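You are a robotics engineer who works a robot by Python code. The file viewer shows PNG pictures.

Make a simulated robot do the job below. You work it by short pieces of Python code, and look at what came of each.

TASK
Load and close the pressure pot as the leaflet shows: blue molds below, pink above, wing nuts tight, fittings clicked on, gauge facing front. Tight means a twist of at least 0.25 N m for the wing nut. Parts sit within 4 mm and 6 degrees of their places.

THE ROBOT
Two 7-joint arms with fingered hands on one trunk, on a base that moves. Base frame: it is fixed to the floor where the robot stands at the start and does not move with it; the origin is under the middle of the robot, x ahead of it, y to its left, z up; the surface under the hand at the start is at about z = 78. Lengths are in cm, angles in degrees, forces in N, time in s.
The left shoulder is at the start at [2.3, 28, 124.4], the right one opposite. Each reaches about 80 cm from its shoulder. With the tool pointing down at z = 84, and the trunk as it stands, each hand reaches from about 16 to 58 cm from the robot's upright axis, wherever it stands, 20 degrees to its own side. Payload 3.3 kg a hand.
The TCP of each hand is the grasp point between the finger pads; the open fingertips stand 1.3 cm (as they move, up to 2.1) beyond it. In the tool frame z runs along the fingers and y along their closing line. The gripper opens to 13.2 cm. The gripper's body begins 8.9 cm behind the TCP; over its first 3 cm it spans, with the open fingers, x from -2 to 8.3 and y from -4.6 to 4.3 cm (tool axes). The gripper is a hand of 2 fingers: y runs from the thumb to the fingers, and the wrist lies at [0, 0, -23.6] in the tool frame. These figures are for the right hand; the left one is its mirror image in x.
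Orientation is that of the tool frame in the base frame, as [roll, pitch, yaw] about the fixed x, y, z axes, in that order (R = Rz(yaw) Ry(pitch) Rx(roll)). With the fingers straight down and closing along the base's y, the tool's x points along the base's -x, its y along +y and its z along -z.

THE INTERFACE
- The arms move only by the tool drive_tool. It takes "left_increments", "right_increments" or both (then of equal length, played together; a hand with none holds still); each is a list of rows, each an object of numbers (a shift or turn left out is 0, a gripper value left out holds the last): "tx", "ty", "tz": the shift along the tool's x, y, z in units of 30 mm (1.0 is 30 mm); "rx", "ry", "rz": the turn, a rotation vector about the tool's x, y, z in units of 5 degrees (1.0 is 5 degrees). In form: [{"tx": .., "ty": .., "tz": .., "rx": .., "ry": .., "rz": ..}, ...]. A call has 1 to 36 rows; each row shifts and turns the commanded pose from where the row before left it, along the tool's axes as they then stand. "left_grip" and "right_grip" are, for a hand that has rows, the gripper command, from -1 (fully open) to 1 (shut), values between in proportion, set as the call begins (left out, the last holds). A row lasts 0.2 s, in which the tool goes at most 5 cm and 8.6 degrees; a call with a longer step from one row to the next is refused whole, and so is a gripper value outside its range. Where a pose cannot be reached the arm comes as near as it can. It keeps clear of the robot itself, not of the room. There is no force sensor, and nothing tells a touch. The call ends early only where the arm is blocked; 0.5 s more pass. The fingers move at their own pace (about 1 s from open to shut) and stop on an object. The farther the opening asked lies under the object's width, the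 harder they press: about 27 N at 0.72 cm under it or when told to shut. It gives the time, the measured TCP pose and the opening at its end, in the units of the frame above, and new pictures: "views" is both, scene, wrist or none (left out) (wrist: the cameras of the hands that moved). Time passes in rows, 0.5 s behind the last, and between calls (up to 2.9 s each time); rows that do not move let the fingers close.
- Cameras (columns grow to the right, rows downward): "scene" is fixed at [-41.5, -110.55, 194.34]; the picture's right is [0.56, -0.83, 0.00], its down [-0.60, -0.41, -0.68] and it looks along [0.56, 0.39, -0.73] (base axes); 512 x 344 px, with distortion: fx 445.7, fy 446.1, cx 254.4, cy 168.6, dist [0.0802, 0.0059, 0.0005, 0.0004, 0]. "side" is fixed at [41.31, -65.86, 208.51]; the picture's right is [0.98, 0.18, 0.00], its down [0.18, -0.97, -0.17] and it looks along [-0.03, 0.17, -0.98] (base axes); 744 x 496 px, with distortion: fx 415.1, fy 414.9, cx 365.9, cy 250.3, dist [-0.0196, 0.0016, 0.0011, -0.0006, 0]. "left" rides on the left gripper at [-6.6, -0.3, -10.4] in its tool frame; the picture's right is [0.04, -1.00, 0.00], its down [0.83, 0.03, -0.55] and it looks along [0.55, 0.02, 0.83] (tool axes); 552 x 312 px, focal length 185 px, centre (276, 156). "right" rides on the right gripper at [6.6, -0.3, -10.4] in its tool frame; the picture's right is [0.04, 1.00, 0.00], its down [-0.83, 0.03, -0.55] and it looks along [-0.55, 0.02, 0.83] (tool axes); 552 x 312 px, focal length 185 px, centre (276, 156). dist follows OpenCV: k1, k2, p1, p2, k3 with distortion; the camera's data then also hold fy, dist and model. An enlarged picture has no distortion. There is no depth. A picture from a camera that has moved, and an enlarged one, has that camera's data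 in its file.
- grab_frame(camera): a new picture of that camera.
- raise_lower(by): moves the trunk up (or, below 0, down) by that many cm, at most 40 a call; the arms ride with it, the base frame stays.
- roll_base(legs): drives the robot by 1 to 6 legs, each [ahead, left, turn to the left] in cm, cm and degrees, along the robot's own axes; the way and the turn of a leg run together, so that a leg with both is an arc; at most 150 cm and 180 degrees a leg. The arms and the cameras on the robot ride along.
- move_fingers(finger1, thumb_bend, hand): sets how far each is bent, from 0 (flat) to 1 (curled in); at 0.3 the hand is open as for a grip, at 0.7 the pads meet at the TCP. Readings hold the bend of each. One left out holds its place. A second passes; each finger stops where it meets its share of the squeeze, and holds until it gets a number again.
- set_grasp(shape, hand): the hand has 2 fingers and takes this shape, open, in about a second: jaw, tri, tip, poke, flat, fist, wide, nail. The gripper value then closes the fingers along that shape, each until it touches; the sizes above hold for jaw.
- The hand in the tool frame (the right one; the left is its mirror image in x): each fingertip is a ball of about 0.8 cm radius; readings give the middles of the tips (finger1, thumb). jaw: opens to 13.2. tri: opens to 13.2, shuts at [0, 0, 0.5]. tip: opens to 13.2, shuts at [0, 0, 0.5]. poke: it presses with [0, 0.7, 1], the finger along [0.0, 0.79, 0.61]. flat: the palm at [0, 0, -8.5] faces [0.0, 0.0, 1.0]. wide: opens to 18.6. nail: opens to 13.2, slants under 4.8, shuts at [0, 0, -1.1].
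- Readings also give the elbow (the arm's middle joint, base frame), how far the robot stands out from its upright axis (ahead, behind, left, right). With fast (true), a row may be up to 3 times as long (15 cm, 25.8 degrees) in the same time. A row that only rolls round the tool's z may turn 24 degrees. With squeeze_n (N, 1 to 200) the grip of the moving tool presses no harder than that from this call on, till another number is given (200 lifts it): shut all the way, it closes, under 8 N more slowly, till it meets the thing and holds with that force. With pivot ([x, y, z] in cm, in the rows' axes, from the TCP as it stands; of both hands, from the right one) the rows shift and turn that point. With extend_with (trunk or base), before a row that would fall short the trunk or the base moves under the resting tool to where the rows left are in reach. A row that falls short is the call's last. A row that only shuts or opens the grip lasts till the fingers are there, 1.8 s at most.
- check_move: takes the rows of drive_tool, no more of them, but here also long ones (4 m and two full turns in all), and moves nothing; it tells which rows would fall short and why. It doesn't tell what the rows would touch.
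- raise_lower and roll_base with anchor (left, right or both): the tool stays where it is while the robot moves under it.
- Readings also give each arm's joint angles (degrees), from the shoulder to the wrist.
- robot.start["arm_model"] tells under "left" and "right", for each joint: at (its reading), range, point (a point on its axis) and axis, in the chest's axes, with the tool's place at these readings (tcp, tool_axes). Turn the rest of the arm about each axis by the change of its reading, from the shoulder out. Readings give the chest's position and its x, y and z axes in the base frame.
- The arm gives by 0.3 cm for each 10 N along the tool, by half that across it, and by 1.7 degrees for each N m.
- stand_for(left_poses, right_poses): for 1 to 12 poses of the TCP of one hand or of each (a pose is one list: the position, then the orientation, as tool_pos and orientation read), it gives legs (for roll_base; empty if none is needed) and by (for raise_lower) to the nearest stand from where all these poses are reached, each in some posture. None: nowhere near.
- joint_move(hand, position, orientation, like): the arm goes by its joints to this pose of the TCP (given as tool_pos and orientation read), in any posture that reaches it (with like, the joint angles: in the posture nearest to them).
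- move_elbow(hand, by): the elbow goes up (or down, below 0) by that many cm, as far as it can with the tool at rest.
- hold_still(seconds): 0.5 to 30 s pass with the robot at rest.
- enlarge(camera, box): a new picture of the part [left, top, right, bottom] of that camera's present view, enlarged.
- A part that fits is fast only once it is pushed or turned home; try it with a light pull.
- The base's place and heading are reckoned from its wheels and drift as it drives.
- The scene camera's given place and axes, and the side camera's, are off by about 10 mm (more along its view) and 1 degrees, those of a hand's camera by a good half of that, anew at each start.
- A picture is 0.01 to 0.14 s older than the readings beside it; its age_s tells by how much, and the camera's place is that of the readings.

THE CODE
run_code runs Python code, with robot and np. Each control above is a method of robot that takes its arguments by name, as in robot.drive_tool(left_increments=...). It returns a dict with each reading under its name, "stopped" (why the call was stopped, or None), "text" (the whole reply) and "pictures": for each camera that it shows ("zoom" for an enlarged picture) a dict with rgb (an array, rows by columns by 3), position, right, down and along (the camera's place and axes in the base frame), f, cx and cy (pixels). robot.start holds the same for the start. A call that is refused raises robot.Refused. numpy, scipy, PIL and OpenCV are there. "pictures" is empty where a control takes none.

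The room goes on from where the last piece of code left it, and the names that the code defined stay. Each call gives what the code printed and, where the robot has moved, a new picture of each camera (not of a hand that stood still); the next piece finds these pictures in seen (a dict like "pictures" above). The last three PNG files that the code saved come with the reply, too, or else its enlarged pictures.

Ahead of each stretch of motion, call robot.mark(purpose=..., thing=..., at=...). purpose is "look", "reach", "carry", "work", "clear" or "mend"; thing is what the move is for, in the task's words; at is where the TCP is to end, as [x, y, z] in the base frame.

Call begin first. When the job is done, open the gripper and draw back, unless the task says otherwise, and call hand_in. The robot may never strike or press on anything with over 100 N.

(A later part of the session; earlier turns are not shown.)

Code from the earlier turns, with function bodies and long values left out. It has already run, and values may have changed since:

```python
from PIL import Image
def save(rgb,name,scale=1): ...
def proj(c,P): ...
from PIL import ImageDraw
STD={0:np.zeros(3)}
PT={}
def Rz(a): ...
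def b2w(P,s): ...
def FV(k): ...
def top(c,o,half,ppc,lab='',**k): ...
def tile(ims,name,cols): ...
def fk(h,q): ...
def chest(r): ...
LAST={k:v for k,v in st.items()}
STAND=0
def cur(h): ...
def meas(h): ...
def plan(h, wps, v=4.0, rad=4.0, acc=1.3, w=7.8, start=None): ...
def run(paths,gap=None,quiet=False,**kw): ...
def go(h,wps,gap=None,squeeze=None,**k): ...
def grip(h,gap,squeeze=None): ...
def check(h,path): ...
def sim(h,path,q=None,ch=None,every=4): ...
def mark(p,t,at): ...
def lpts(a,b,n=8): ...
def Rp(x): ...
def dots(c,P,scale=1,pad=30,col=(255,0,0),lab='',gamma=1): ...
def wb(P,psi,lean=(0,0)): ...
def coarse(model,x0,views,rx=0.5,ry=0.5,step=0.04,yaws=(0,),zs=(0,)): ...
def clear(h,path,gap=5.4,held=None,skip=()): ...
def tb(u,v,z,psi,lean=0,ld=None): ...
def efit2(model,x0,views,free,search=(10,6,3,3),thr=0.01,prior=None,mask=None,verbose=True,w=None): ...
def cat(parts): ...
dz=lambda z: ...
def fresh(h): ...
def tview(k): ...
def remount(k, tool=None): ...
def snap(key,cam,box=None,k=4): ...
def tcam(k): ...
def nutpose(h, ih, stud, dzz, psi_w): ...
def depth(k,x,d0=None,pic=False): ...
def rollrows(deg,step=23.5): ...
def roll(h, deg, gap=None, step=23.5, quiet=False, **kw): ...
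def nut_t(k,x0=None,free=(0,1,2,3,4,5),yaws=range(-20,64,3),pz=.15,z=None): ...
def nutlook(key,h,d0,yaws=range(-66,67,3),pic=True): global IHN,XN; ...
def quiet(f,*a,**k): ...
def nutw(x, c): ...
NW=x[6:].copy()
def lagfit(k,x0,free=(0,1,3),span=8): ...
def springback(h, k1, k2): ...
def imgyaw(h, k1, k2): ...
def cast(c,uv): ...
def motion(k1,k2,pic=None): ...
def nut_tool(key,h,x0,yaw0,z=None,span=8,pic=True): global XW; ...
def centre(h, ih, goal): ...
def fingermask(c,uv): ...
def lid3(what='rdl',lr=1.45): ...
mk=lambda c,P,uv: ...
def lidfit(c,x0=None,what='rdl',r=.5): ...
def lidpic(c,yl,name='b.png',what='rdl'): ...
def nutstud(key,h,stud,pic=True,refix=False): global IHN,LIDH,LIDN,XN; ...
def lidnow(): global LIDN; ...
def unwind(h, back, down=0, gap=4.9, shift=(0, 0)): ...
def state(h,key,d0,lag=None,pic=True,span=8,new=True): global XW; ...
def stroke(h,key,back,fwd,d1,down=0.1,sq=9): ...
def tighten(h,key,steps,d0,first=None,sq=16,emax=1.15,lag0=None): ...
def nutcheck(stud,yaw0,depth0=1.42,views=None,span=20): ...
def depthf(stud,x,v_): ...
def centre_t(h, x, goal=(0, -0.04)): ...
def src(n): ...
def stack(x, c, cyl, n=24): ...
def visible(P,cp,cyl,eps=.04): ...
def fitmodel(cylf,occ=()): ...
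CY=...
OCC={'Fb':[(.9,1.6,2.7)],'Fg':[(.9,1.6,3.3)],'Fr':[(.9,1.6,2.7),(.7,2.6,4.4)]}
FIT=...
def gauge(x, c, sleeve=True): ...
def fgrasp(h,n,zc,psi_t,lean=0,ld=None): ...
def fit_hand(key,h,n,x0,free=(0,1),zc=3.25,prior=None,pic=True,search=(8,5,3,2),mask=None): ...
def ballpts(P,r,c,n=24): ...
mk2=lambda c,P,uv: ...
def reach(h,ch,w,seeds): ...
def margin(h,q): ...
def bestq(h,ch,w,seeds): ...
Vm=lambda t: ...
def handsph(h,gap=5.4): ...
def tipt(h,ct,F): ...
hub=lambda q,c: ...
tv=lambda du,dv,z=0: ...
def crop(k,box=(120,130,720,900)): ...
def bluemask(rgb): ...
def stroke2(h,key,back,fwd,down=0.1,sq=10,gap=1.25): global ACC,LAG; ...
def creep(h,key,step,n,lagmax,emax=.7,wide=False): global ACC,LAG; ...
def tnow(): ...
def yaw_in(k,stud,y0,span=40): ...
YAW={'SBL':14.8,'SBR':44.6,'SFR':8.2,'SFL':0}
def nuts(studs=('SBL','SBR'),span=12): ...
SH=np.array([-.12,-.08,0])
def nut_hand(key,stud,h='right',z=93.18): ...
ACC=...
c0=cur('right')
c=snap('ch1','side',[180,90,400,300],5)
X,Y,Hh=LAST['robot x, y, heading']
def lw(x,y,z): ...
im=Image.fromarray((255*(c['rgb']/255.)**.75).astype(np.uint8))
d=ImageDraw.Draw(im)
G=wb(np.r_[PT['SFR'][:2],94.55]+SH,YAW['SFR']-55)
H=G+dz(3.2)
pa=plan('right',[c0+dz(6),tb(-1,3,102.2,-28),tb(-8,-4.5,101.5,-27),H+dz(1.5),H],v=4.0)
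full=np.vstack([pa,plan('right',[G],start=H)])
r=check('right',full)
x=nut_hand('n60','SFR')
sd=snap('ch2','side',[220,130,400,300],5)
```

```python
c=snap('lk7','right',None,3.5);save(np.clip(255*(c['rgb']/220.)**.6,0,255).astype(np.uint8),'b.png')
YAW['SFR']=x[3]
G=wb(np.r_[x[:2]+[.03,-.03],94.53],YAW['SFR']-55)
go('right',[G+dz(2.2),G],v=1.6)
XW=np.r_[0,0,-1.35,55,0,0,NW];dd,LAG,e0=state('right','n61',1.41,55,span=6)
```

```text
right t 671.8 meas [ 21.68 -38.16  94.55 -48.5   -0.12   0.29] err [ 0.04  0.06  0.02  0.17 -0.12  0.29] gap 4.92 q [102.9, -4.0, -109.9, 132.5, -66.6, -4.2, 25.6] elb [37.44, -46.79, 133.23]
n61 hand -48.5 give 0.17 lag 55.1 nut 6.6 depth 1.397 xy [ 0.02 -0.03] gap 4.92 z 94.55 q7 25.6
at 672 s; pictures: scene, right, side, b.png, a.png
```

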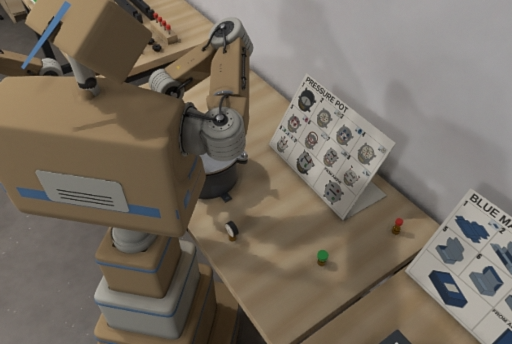

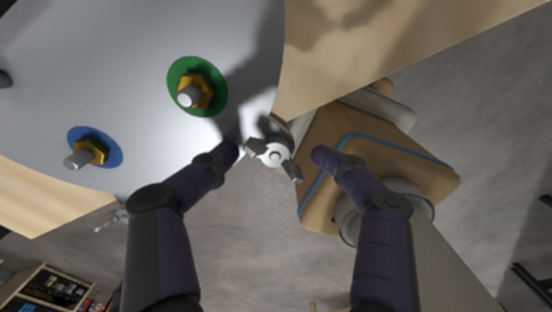

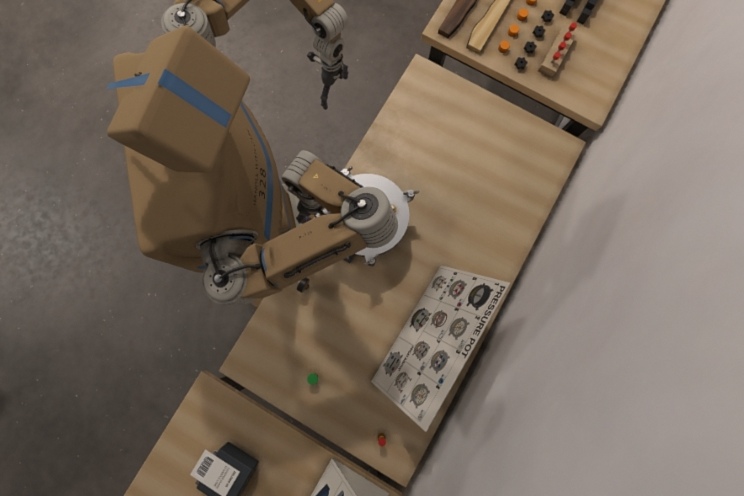

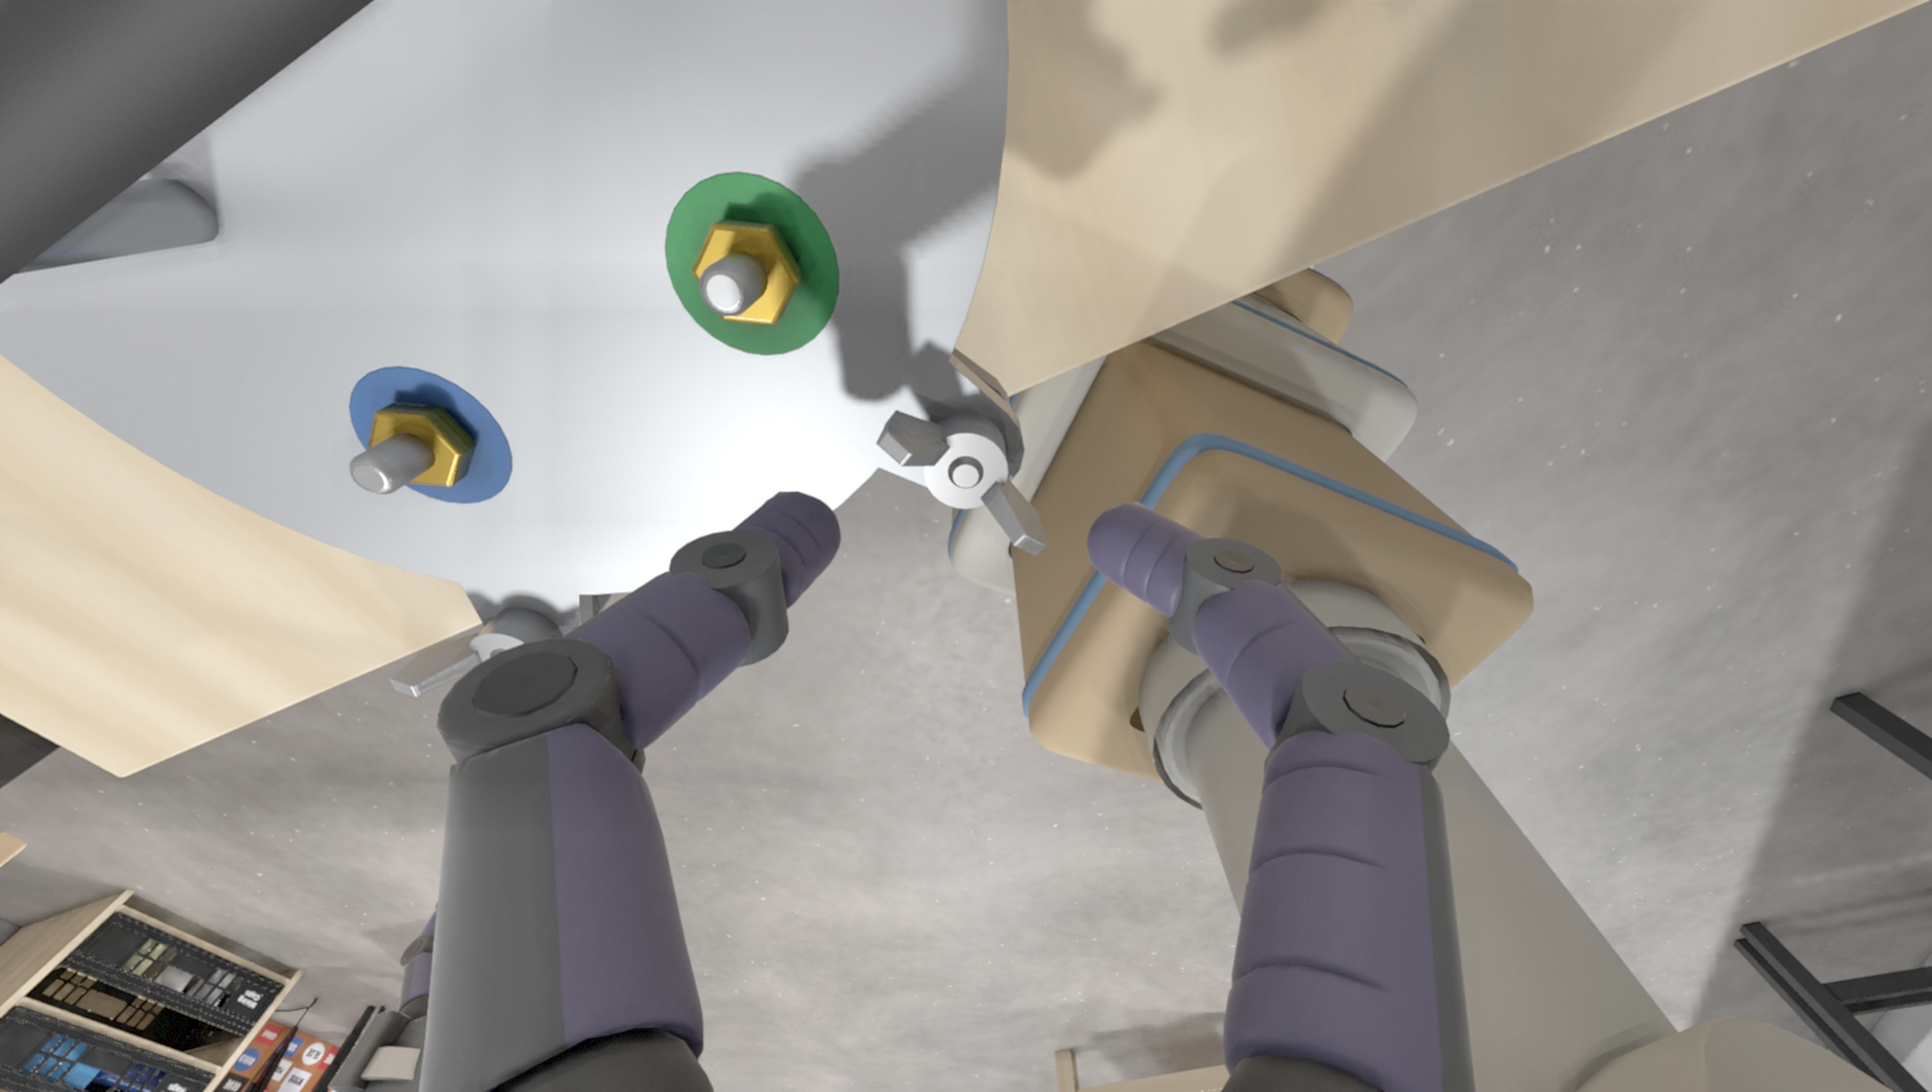

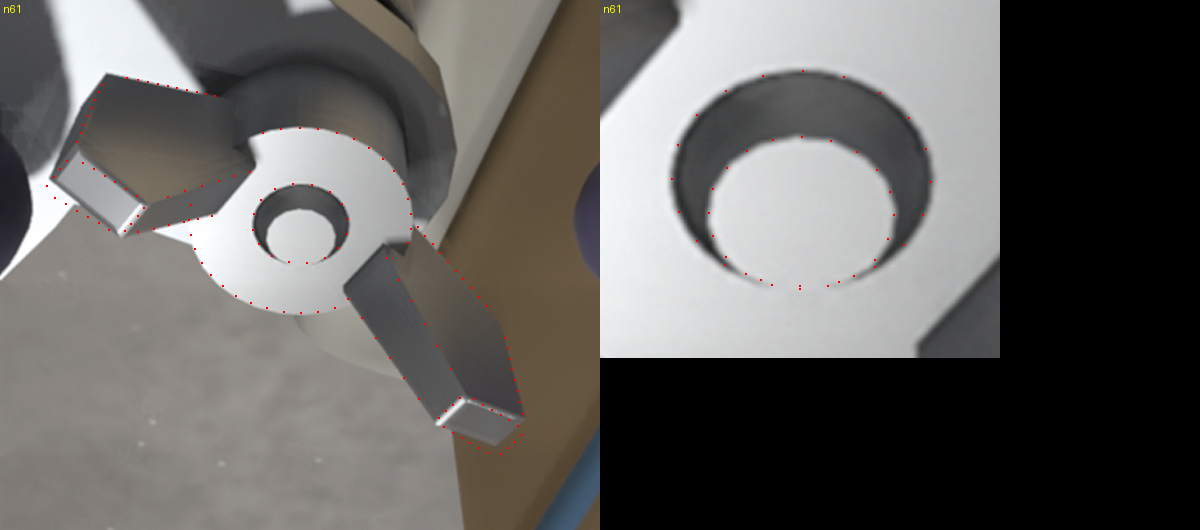

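```python
def twist(h,key,d0,e0,n=30,step=4,first=5,emin=.85,lagmax=67):
    global LAG,ACC
    l0=LAG;ACC=0
    roll(h,first,gap=0,squeeze_n=13,quiet=True)
    dd,LAG,e=state(h,key,d0,l0+3,span=8);ACC+=first-(LAG-l0)
    for i in range(n):
        if e-e0>emin or LAG>lagmax or LAST[h+'_joint angles'][6]>160: break
        s=step if (e-e0>.35 or LAG>63) else 6
        roll(h,s,quiet=True);l0=LAG;dd,LAG,e=state(h,key+'_%d'%i,d0,LAG+s/2,span=s/2+3);ACC+=s-(LAG-l0);print('   moved',round(ACC,1))
mark('work','wing nut',G)
twist('right','n62',1.40,.15)
nuts(('SBR','SFL','SBL'))
```

```text
n62 hand -53.8 give -0.13 lag 58.4 nut 4.6 depth 1.401 xy [ 0.03 -0.09] gap 1.03 z 94.51 q7 31.3
n62_0 hand -59.4 give 0.27 lag 64.1 nut 4.7 depth 1.400 xy [ 0.04 -0.05] gap 1.08 z 94.51 q7 36.2
   moved 2.0
n62_1 hand -62.7 give 0.97 lag 67.2 nut 4.5 depth 1.399 xy [ 0.04 -0.08] gap 1.08 z 94.52 q7 40.1
   moved 2.8
   t 675.9 {'SBR': 46.2, 'SFL': 40.2, 'SBL': 15.5}
at 676 s; pictures: scene, right, side, a.png
```

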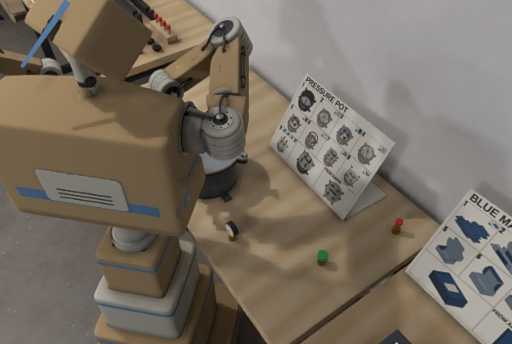

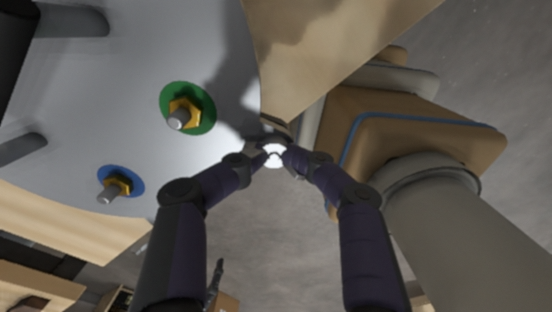

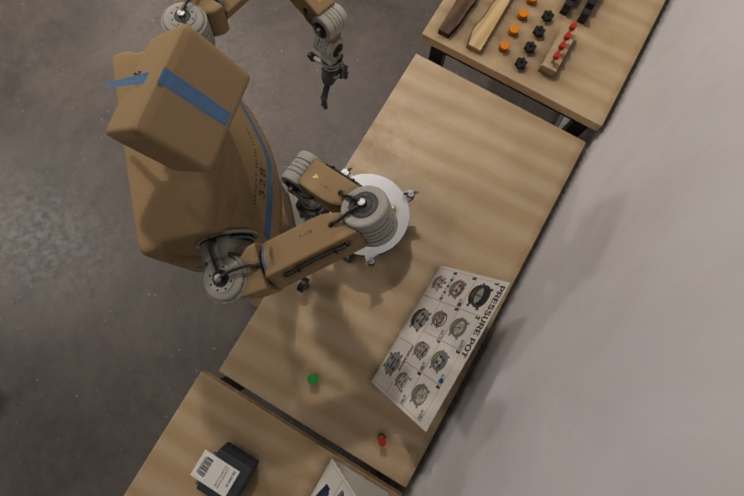

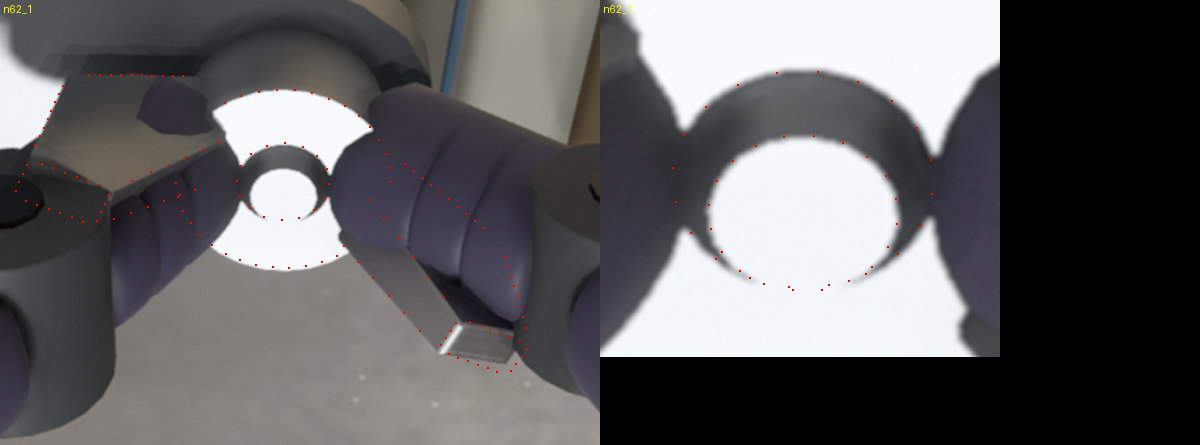

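```python
snap('t11','right',None,4)
mark('clear','wing nut',cur('right')+dz(5))
grip('right',4.9)
snap('t12','right',None,4);motion('t11','t12')
dd,lag,e=state('right','n63',1.40,LAG,span=10,pic=False)
YAW['SFR']=(meas('right')[3]+lag+STD[STAND][2]+90)%180-90;print('nut world yaw',YAW['SFR']);nuts(('SBR','SFL','SBL'))
c0=cur('right');G=wb(np.r_[PT['SBR'][:2],94.55]+SH*.5,YAW['SBR']-55);H=G+dz(3.2)
pa=plan('right',[c0+dz(5.2),tb(-2,-13.5,100.8,-18),H+dz(1.8),H],v=4.0);full=np.vstack([pa,plan('right',[G],start=H)])
q=sim('right',full,every=3);r=check('right',full);clear('right',pa[3:],4.9)
```

```text
right t 677.3 meas [ 21.62 -38.22  94.54 -63.4    0.04   0.36] err [-0.02 -0.    0.01  0.27  0.04  0.36] gap 5.07 q [102.8, -4.0, -110.6, 132.3, -66.1, -4.6, 40.5] elb [37.19, -46.97, 133.48]
 tips [[0.05, 3.36, 0.52], [0.04, -3.33, 0.37]] bend [0.55, 0.55]
turn [-0.1   0.14 -0.88] +- 0.0 shift [-0.05 -0.07  0.03] n [ 29   1   0 108] med 0.97
n63 hand -63.4 give 0.27 lag 68.2 nut 4.8 depth 1.397 xy [ 0.1  -0.06] gap 5.07 z 94.54 q7 40.5
nut world yaw 4.738722806617318
   t 677.3 {'SBR': 45.9, 'SFL': 40.7, 'SBL': 15.6}
0 [ 21.6 -38.2  95.3 -63.7   0.    0. ] [ 104.   -3. -110.  133.  -66.   -4.   40.] 0.01 elbow [ 38. -47. 134.]
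3 [ 24.5 -41.8 100.1 -53.6   0.    0. ] [ 112.    9. -105.  142.  -67.    5.   28.] 0.0 elbow [ 39. -53. 138.]
5 [ 28.6 -46.4 100.6 -39.1   0.    0. ] [ 141.    3. -147.  144.  -22.    3.   -3.] 0.19 elbow [ 32. -54. 150.]
6 [ 30.9 -47.5 100.5 -31.9   0.    0. ] [ 138.   11. -147.  143.  -29.    3.  -16.] 0.0 elbow [ 34. -57. 148.]
9 [ 38.  -48.5  99.7 -11.5   0.    0. ] [ 132.   24. -146.  130.  -40.    9.  -54.] 0.0 elbow [ 38. -63. 145.]
12 [ 38.8 -48.6  97.   -9.1   0.    0. ] [ 126.   24. -147.  127.  -40.    6.  -59.] 0.01 elbow [ 39. -62. 142.]
14 [ 38.8 -48.6  94.6  -9.1   0.    0. ] [ 121.   24. -147.  125.  -40.    2.  -60.] 0.01 elbow [ 40. -62. 140.]
check 15 right hand would fall short: row 5, 6 (row 5: joint 4 at its end (1 is at the shoulder); short by 0.7 cm and 2.0 degrees; another posture of the arm reaches the last pose; with extend_with the robot looks for a place from which the rows are in reach)
right fingertips at the last pose, as now bent (base frame): [[38.2, -51.9, 94.0], [39.2, -45.4, 94.1]]
clear {'pot': (2.8, 0, [8.0, -11.0, 98.0]), 'handle': (2.6, 0, [0.0, -13.0, 101.0]), 'nutFR': (4.1, 0, [-8.0, -10.0, 100.0]), 'nutBR': (0.8, 0, [8.0, -11.0, 98.0])}
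at 677 s; pictures: scene, right, side, 4106_zoom.png, 4107_zoom.png, 4108_zoom.png
```

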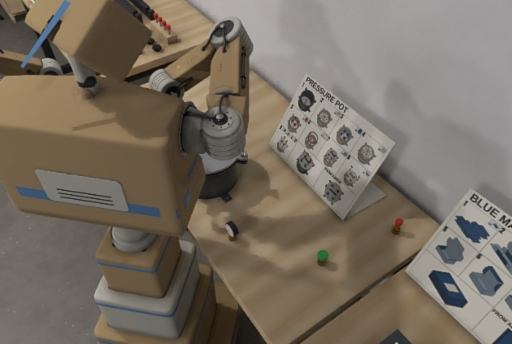

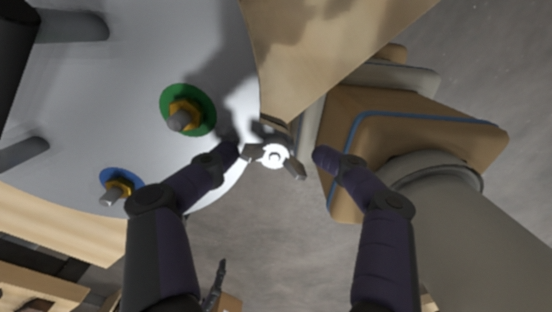

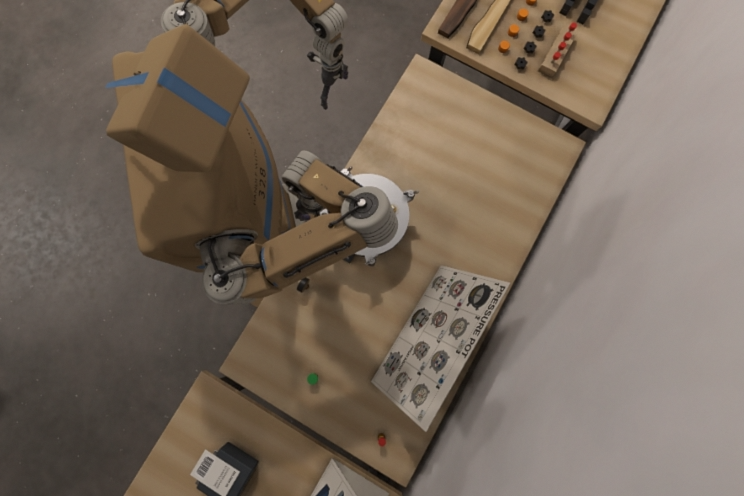

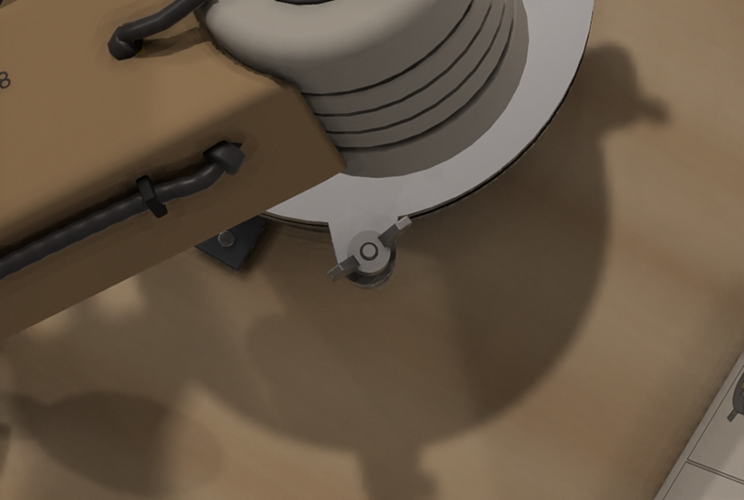

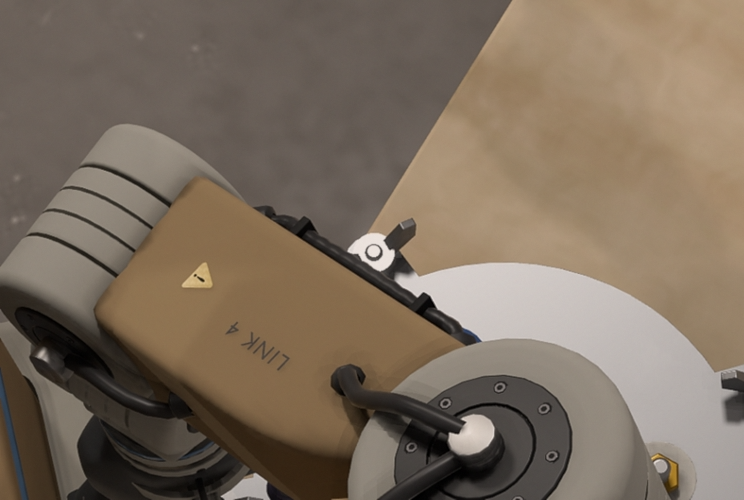

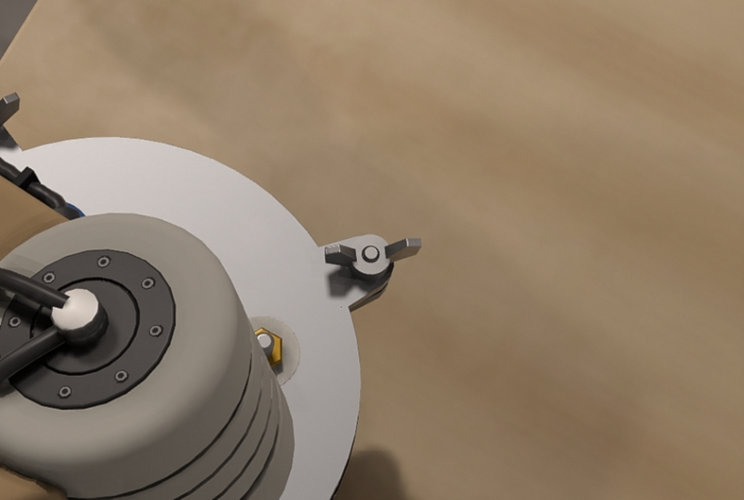

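```python
pa=plan('right',[c0+dz(6.5),tb(-2,-6,102,-18),H+dz(2.8),H],v=4.0);full=np.vstack([pa,plan('right',[G],start=H)])
q=sim('right',full,every=3);r=check('right',full);clear('right',pa[3:],4.9);assert 'every row' in r['text']
mark('reach','wing nut',G)
run({'right':pa})
x=nut_hand('n70','SBR');YAW['SBR']=x[3]
G=wb(np.r_[x[:2]+[.03,-.01],94.53],YAW['SBR']-55)
go('right',[G+dz(2.2),G],v=1.6)
XW=np.r_[0,0,-1.35,55,0,0,NW];dd,LAG,e0=state('right','n71',1.41,55,span=6)
```

```text
0 [ 21.6 -38.2  95.4 -63.7   0.    0. ] [ 104.   -3. -109.  133.  -66.   -4.   41.] 0.01 elbow [ 38. -47. 134.]
3 [ 25.2 -38.9 101.4 -54.3   0.    0. ] [ 113.    8. -103.  135.  -67.    9.   25.] 0.0 elbow [ 39. -52. 139.]
6 [ 33.  -42.  101.7 -31.7   0.    0. ] [ 114.   22. -109.  130.  -68.   11.  -19.] 0.0 elbow [ 40. -60. 139.]
9 [ 38.5 -48.3 100.5 -10.3   0.    0. ] [ 115.   37. -117.  128.  -69.    9.  -58.] 0.0 elbow [ 41. -67. 138.]
12 [ 38.8 -48.6  97.   -9.1   0.    0. ] [ 110.   37. -120.  125.  -67.    3.  -62.] 0.01 elbow [ 41. -67. 135.]
14 [ 38.8 -48.6  94.6  -9.1   0.    0. ] [ 106.   36. -121.  123.  -65.   -1.  -64.] 0.01 elbow [ 42. -67. 134.]
check 15 every row is in reach
right fingertips at the last pose, as now bent (base frame): [[38.2, -51.9, 94.0], [39.3, -45.4, 94.1]]
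clear {'pot': (2.8, 0, [8.0, -11.0, 98.0]), 'handle': (1.8, 0, [0.0, -7.0, 102.0]), 'nutFR': (3.5, 1, [-8.0, -7.0, 101.0]), 'nutBR': (0.8, 0, [8.0, -11.0, 98.0])}
right t 680.7 meas [ 38.73 -48.57  97.61  -9.     0.16   0.38] err [-0.09  0.07 -0.14  0.08  0.16  0.38] gap 5.09 q [110.7, 36.9, -117.9, 126.6, -68.4, 4.0, -60.6] elb [41.3, -67.0, 135.98]
n70 offset [-0.09  0.  ] yaw 46.0
right t 681.6 meas [ 38.7  -48.54  94.53  -9.     0.26   0.36] err [-0.12  0.06  0.    0.03  0.26  0.36] gap 5.04 q [105.3, 36.0, -119.6, 124.1, -66.4, -1.2, -62.4] elb [41.86, -66.6, 133.5]
n71 hand -9.0 give 0.03 lag 55.4 nut 46.4 depth 1.426 xy [-0.03  0.04] gap 5.04 z 94.53 q7 -62.4
at 682 s; pictures: scene, right, side, a.png
```

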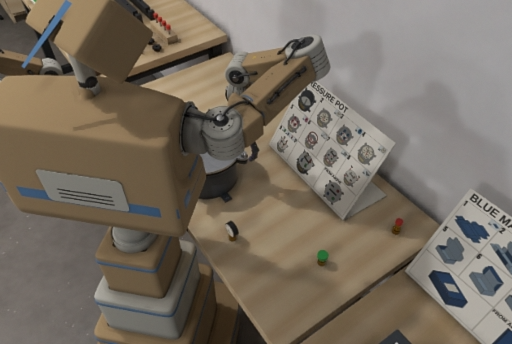

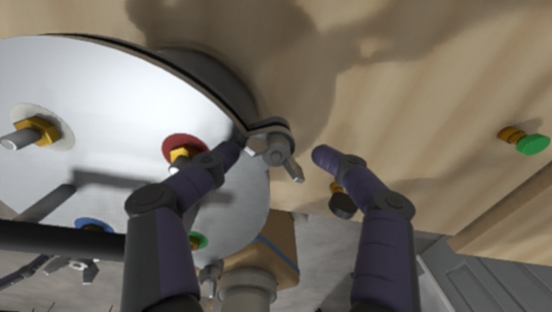

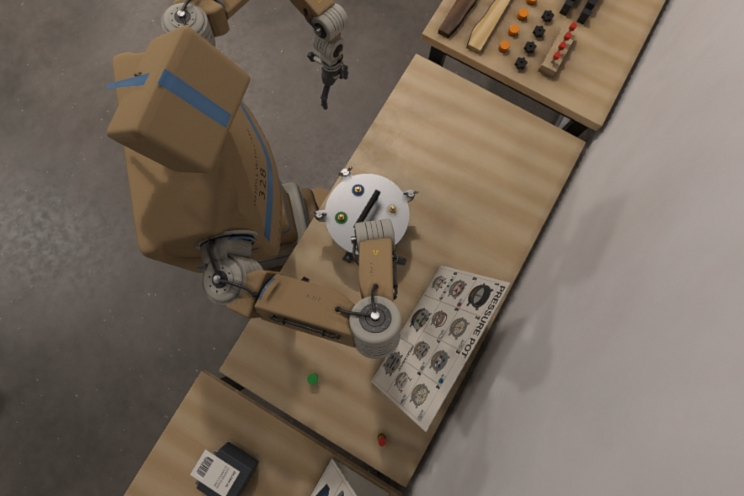

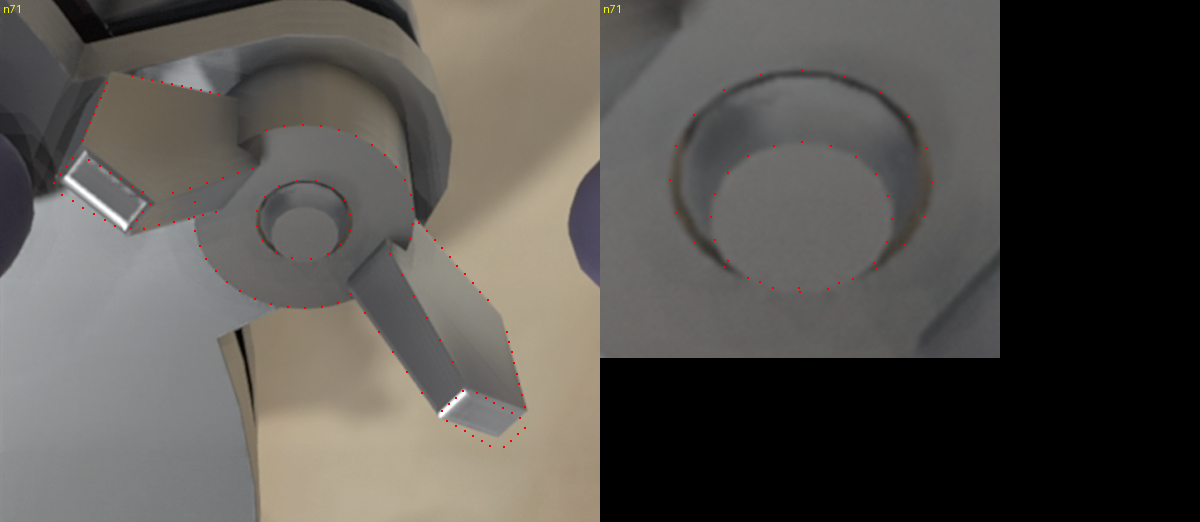

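```python
mark('work','wing nut',G)
twist('right','n72',1.42,.03,emin=.8)
nuts(('SFR','SFL','SBL'))
```

```text
n72 hand -13.7 give 0.33 lag 59.6 nut 45.9 depth 1.413 xy [-0.05  0.14] gap 1.36 z 94.38 q7 -57.7
n72_0 hand -19.5 give 0.53 lag 61.9 nut 42.4 depth 1.427 xy [-0.05  0.11] gap 1.19 z 94.41 q7 -52.1
   moved 4.5
n72_1 hand -23.9 give 0.13 lag 62.3 nut 38.4 depth 1.422 xy [-0.03  0.14] gap 1.1 z 94.43 q7 -47.6
   moved 8.1
n72_2 hand -29.7 give 0.33 lag 65.6 nut 35.9 depth 1.414 xy [-0.04  0.12] gap 1.09 z 94.43 q7 -41.9
   moved 10.8
n72_3 hand -33.0 give 1.03 lag 66.3 nut 33.3 depth 1.416 xy [-0.04  0.12] gap 1.07 z 94.43 q7 -38.4
   moved 14.1
   t 687.9 {'SFR': 4.4, 'SFL': 42.2, 'SBL': 15.8}
at 688 s; pictures: scene, right, side, a.png
```

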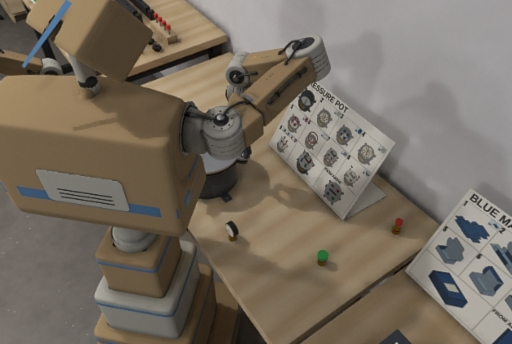

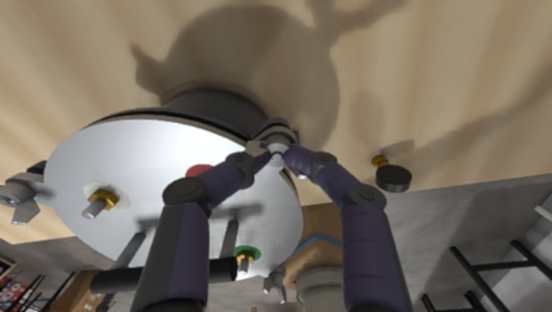

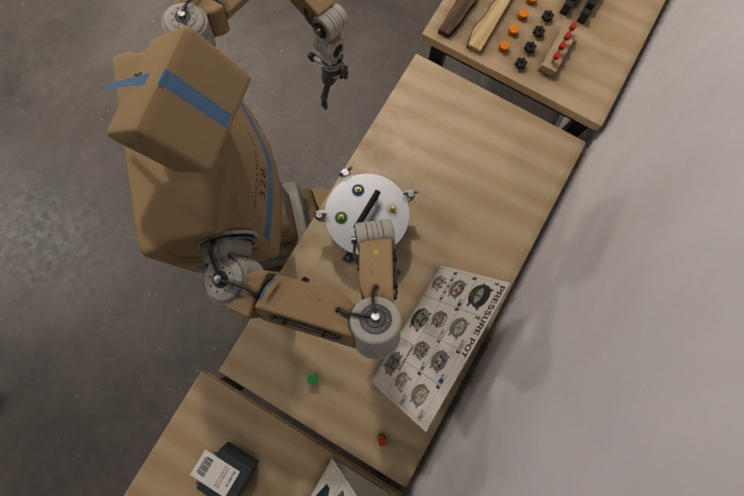

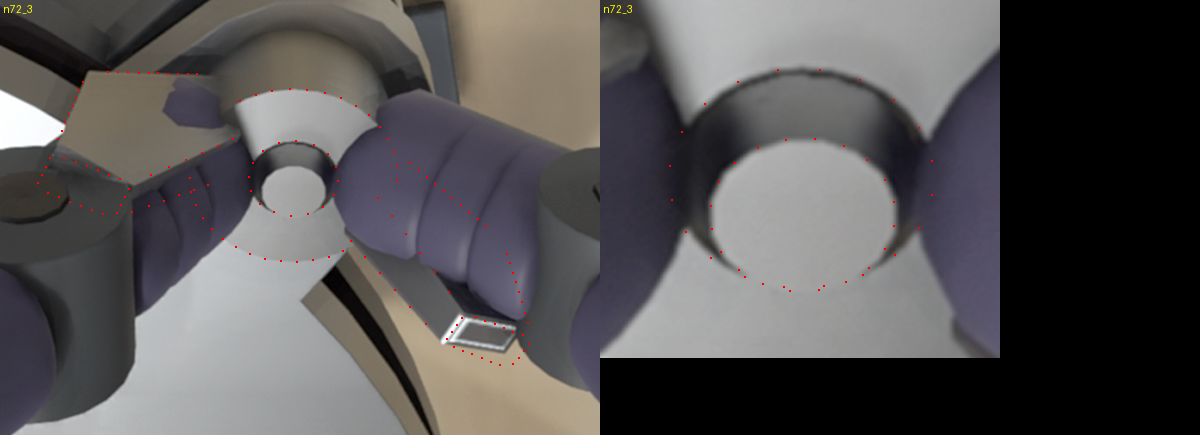

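```python
snap('t13','right',None,4)
mark('clear','wing nut',cur('right')+dz(5))
grip('right',4.9)
snap('t14','right',None,4);motion('t13','t14')
dd,lag,e=state('right','n73',1.42,LAG,span=10,pic=True)
YAW['SBR']=(meas('right')[3]+lag+STD[STAND][2]+90)%180-90;print('nut world yaw',YAW['SBR']);nuts(('SFR','SFL','SBL'))
```

```text
right t 689.0 meas [ 38.7  -48.62  94.42 -34.     0.06   0.08] err [-0.12 -0.02 -0.11  0.03  0.06  0.08] gap 5.17 q [104.8, 36.4, -118.9, 124.3, -66.9, -1.7, -37.5] elb [42.28, -66.66, 133.0]
 tips [[-0.04, 3.26, 0.42], [-0.03, -3.36, 0.45]] bend [0.55, 0.54]
turn [-0.03  0.07 -0.94] +- 0.0 shift [-0.16 -0.16 -0.06] n [38 15  0 83] med 0.49
n73 hand -34.0 give 0.03 lag 58.8 nut 24.8 depth 1.420 xy [-0.08 -0.  ] gap 5.17 z 94.42 q7 -37.5
nut world yaw 24.735101620086255
   t 689.0 {'SFR': 4.5, 'SFL': 42.7, 'SBL': 15.7}
at 689 s; pictures: scene, right, side, a.png
```

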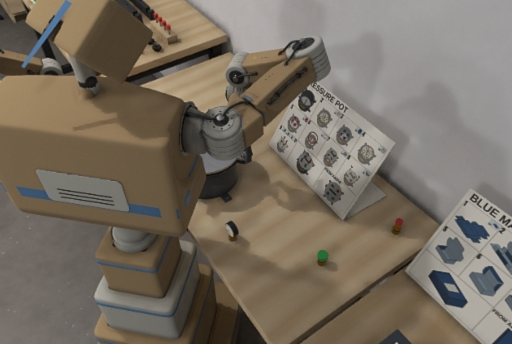

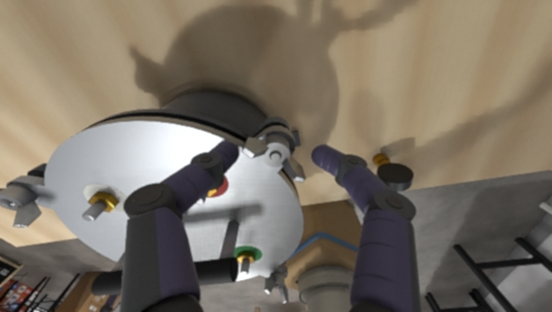

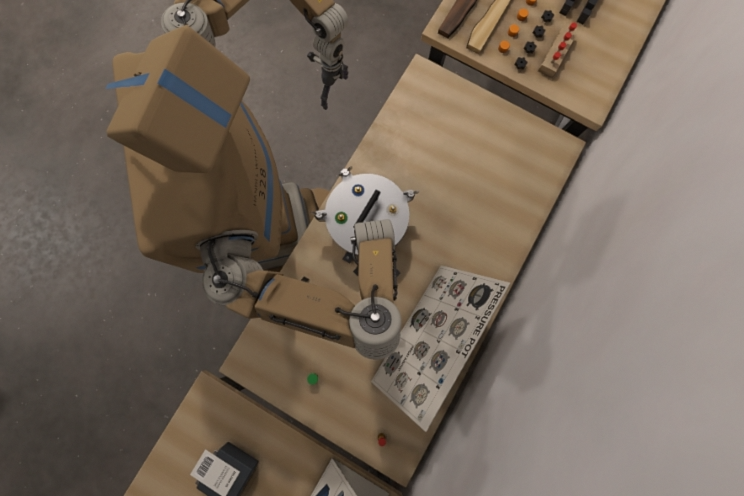

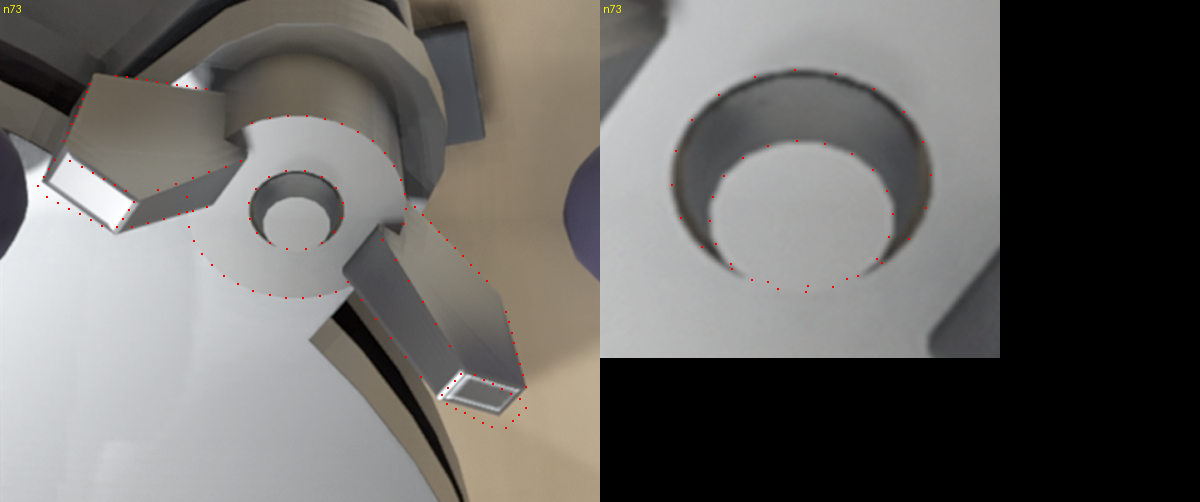

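```python
c0=cur('right');L=tb(33.5,-54,89,-68)
pa=plan('right',[c0+dz(5),tb(14,-20,98,-25),tb(18.5,-33,92,-40),tb(23,-49,89.5,-55),L],v=4.5)
q=sim('right',pa,every=3);r=check('right',pa);clear('right',pa[3:],4.9);assert 'every row' in r['text']
mark('reach','red fitting',L)
run({'right':pa})
c=snap('lk8','right',None,3.5);save(np.clip(255*(c['rgb']/230.)**.55,0,255).astype(np.uint8),'a.png')
nuts(('SFR','SFL','SBL','SBR'))
```

```text
0 [ 38.8 -48.6  95.4 -34.    0.    0. ] [ 106.   37. -119.  124.  -67.   -0.  -38.] 0.02 elbow [ 42. -67. 134.]
3 [ 40.6 -55.2  98.5 -41.1   0.    0. ] [ 114.   52. -120.  128.  -72.    4.  -42.] 0.0 elbow [ 39. -74. 135.]
6 [ 41.5 -67.7  94.1 -54.7   0.    0. ] [ 114.   77. -129.  123.  -74.   -4.  -58.] 0.0 elbow [ 32. -84. 130.]
9 [ 40.8 -80.6  90.8 -67.2   0.    0. ] [ 116.   99. -129.  106.  -78.   -8.  -81.] 0.01 elbow [ 24. -90. 126.]
12 [ 43.8 -92.8  89.3 -80.7   0.    0. ] [ 115.   96. -135.   70.  -70.    5.  -99.] 0.0 elbow [ 25. -89. 126.]
15 [ 48.4 -97.4  89.  -88.    0.    0. ] [  96.   76. -147.   43.  -50.   36.  -89.] 0.01 elbow [ 32. -84. 127.]
check 16 every row is in reach
right fingertips at the last pose, as now bent (base frame): [[44.9, -97.6, 88.4], [51.6, -97.3, 88.5]]
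clear {'Fr': (3.8, 0, [34.0, -54.0, 89.0]), 'nutBR': (3.3, 0, [12.0, -17.0, 99.0])}
right t 692.8 meas [ 48.19 -97.61  88.8  -88.     0.11  -0.3 ] err [-0.17 -0.18 -0.2  -0.02  0.11 -0.3 ] gap 5.1 q [85.0, 78.2, -126.0, 39.9, -59.6, 29.9, -97.8] elb [32.03, -85.03, 126.05]
   t 692.8 {'SFR': 4.4, 'SFL': 42.9, 'SBL': 15.7, 'SBR': 24.8}
at 693 s; pictures: scene, right, side, a.png
```

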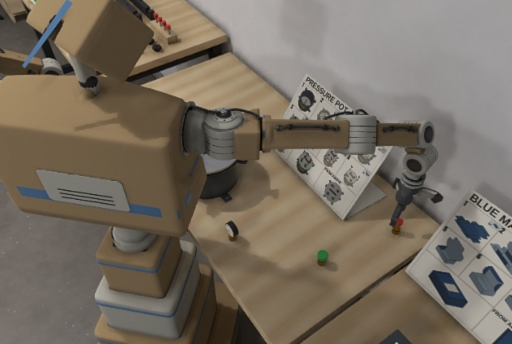

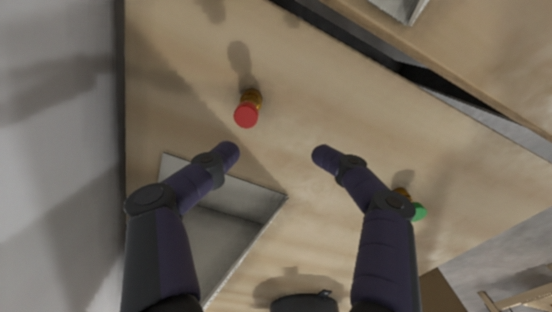

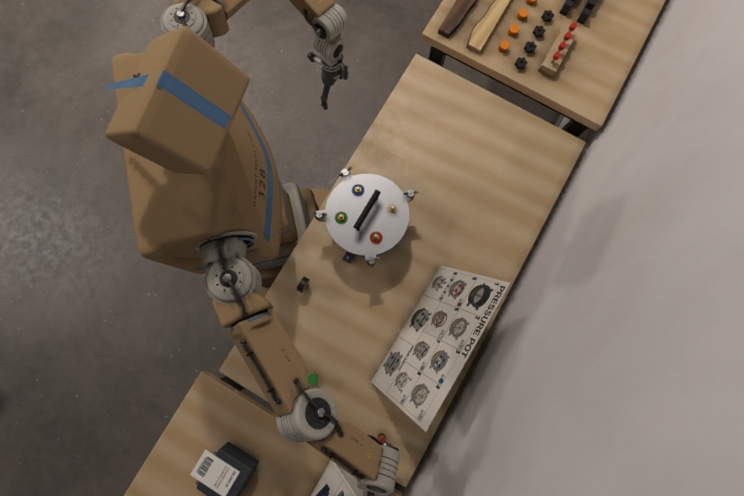

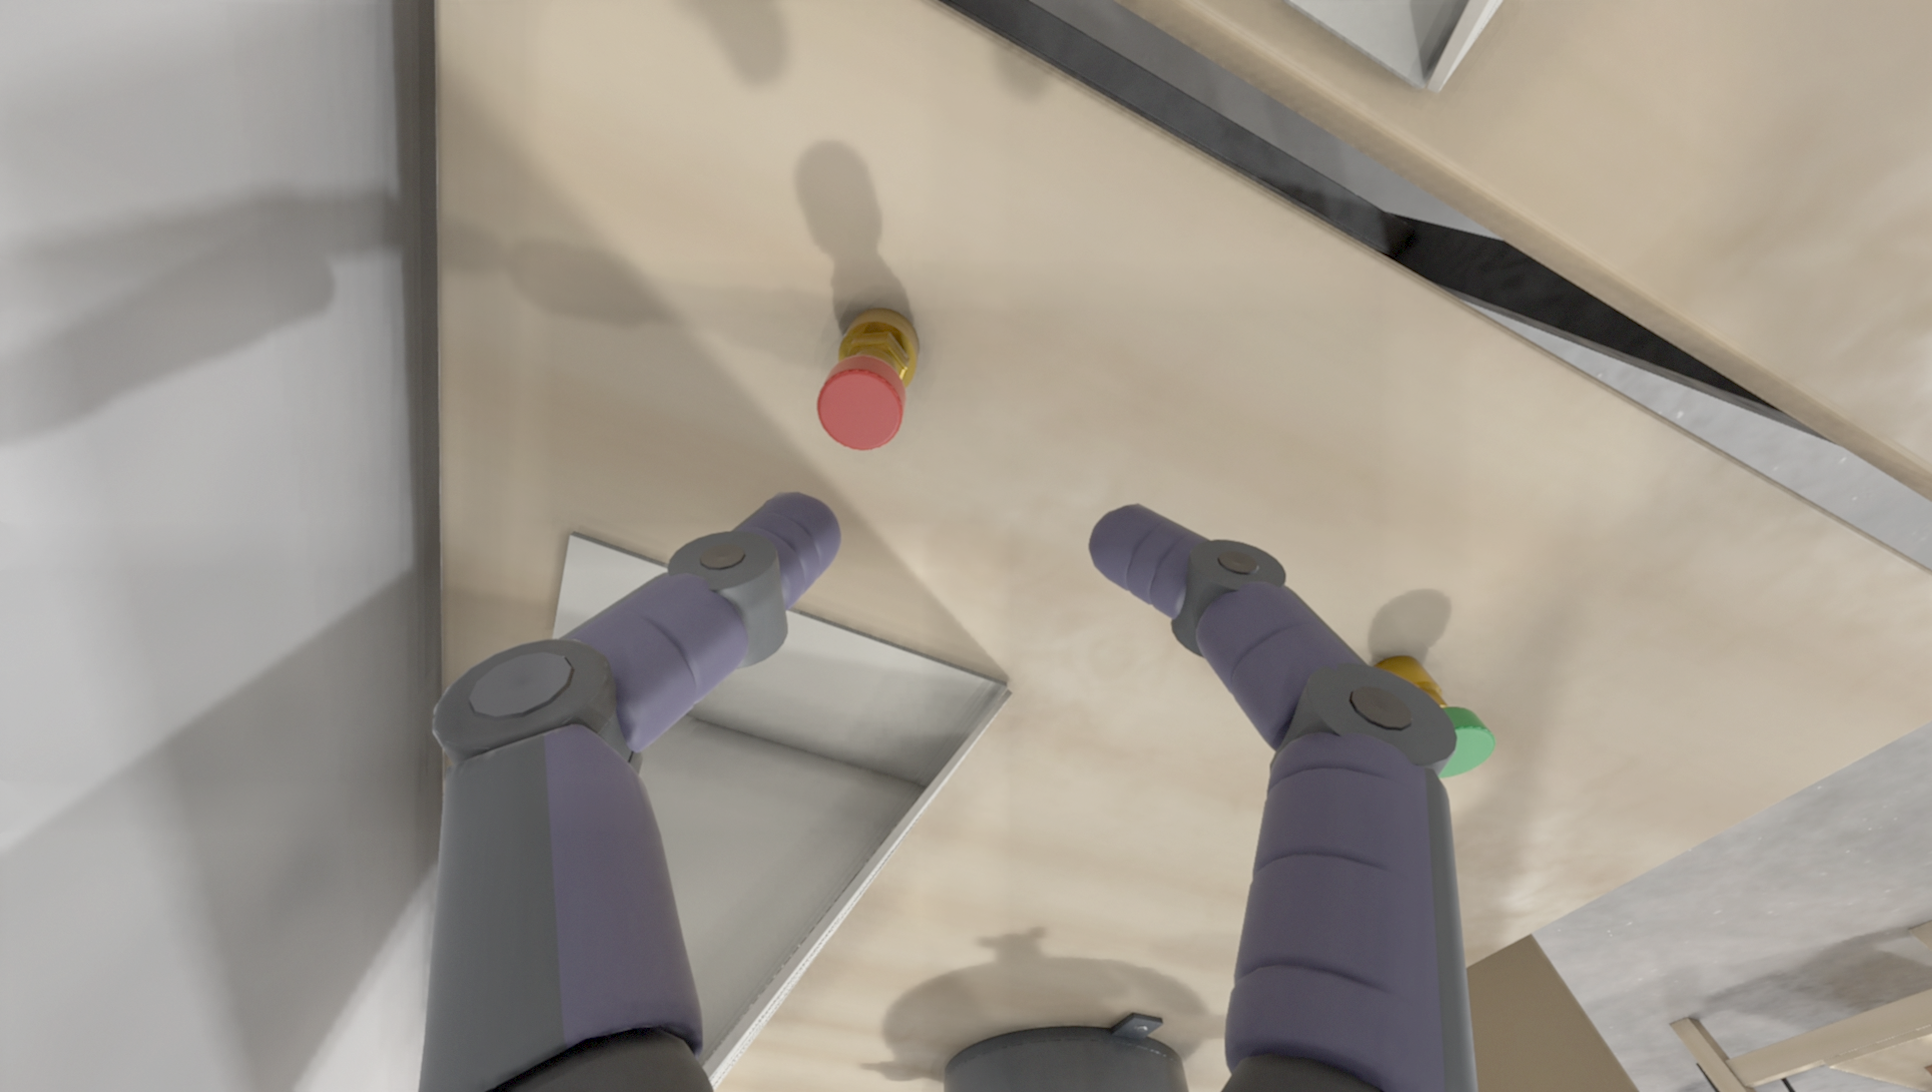

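```python
c=snap('fr0','right',[205,70,295,150],6);m=fitmodel(CY['Fr'],OCC['Fr'])
x=coarse(lambda q:m(q,c),FIT['Fr'],[c],rx=.4,ry=.4,step=.08);x=efit2(m,x,[c],[0,1],search=(6,4,3,2),thr=.006);print((x-FIT['Fr'])[:3].round(2));XFR=x
def hexp(r,z,a0):
    P=[r*np.array([np.cos(a),np.sin(a),0])+[0,0,z] for a in np.radians(a0+60*np.arange(7))];return cat([lpts(P[i],P[i+1],5) for i in range(6)])
sc=FV('scFr');sd=FV('sdFr')
tile([dots(c,m(x,c)[0][::2],620,pad=25,gamma=.8),top(sd,FIT['Fr'][:3]+[0,0,2.6],2,150,'side z2.6',gamma=.7),top(sc,FIT['Fr'][:3]+[0,0,2.6],2,150,'scene z2.6',gamma=.7)],'a.png',3)
tile([top(c,x[:3]+[0,0,z],2,150,'hand z%.1f'%z,gamma=.7) for z in(2.6,3.0,3.4)],'b.png',3)
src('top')
```

```text
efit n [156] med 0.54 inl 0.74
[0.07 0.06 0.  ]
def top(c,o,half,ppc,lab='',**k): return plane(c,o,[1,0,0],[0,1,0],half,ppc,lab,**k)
at 693 s; pictures: a.png, b.png
```

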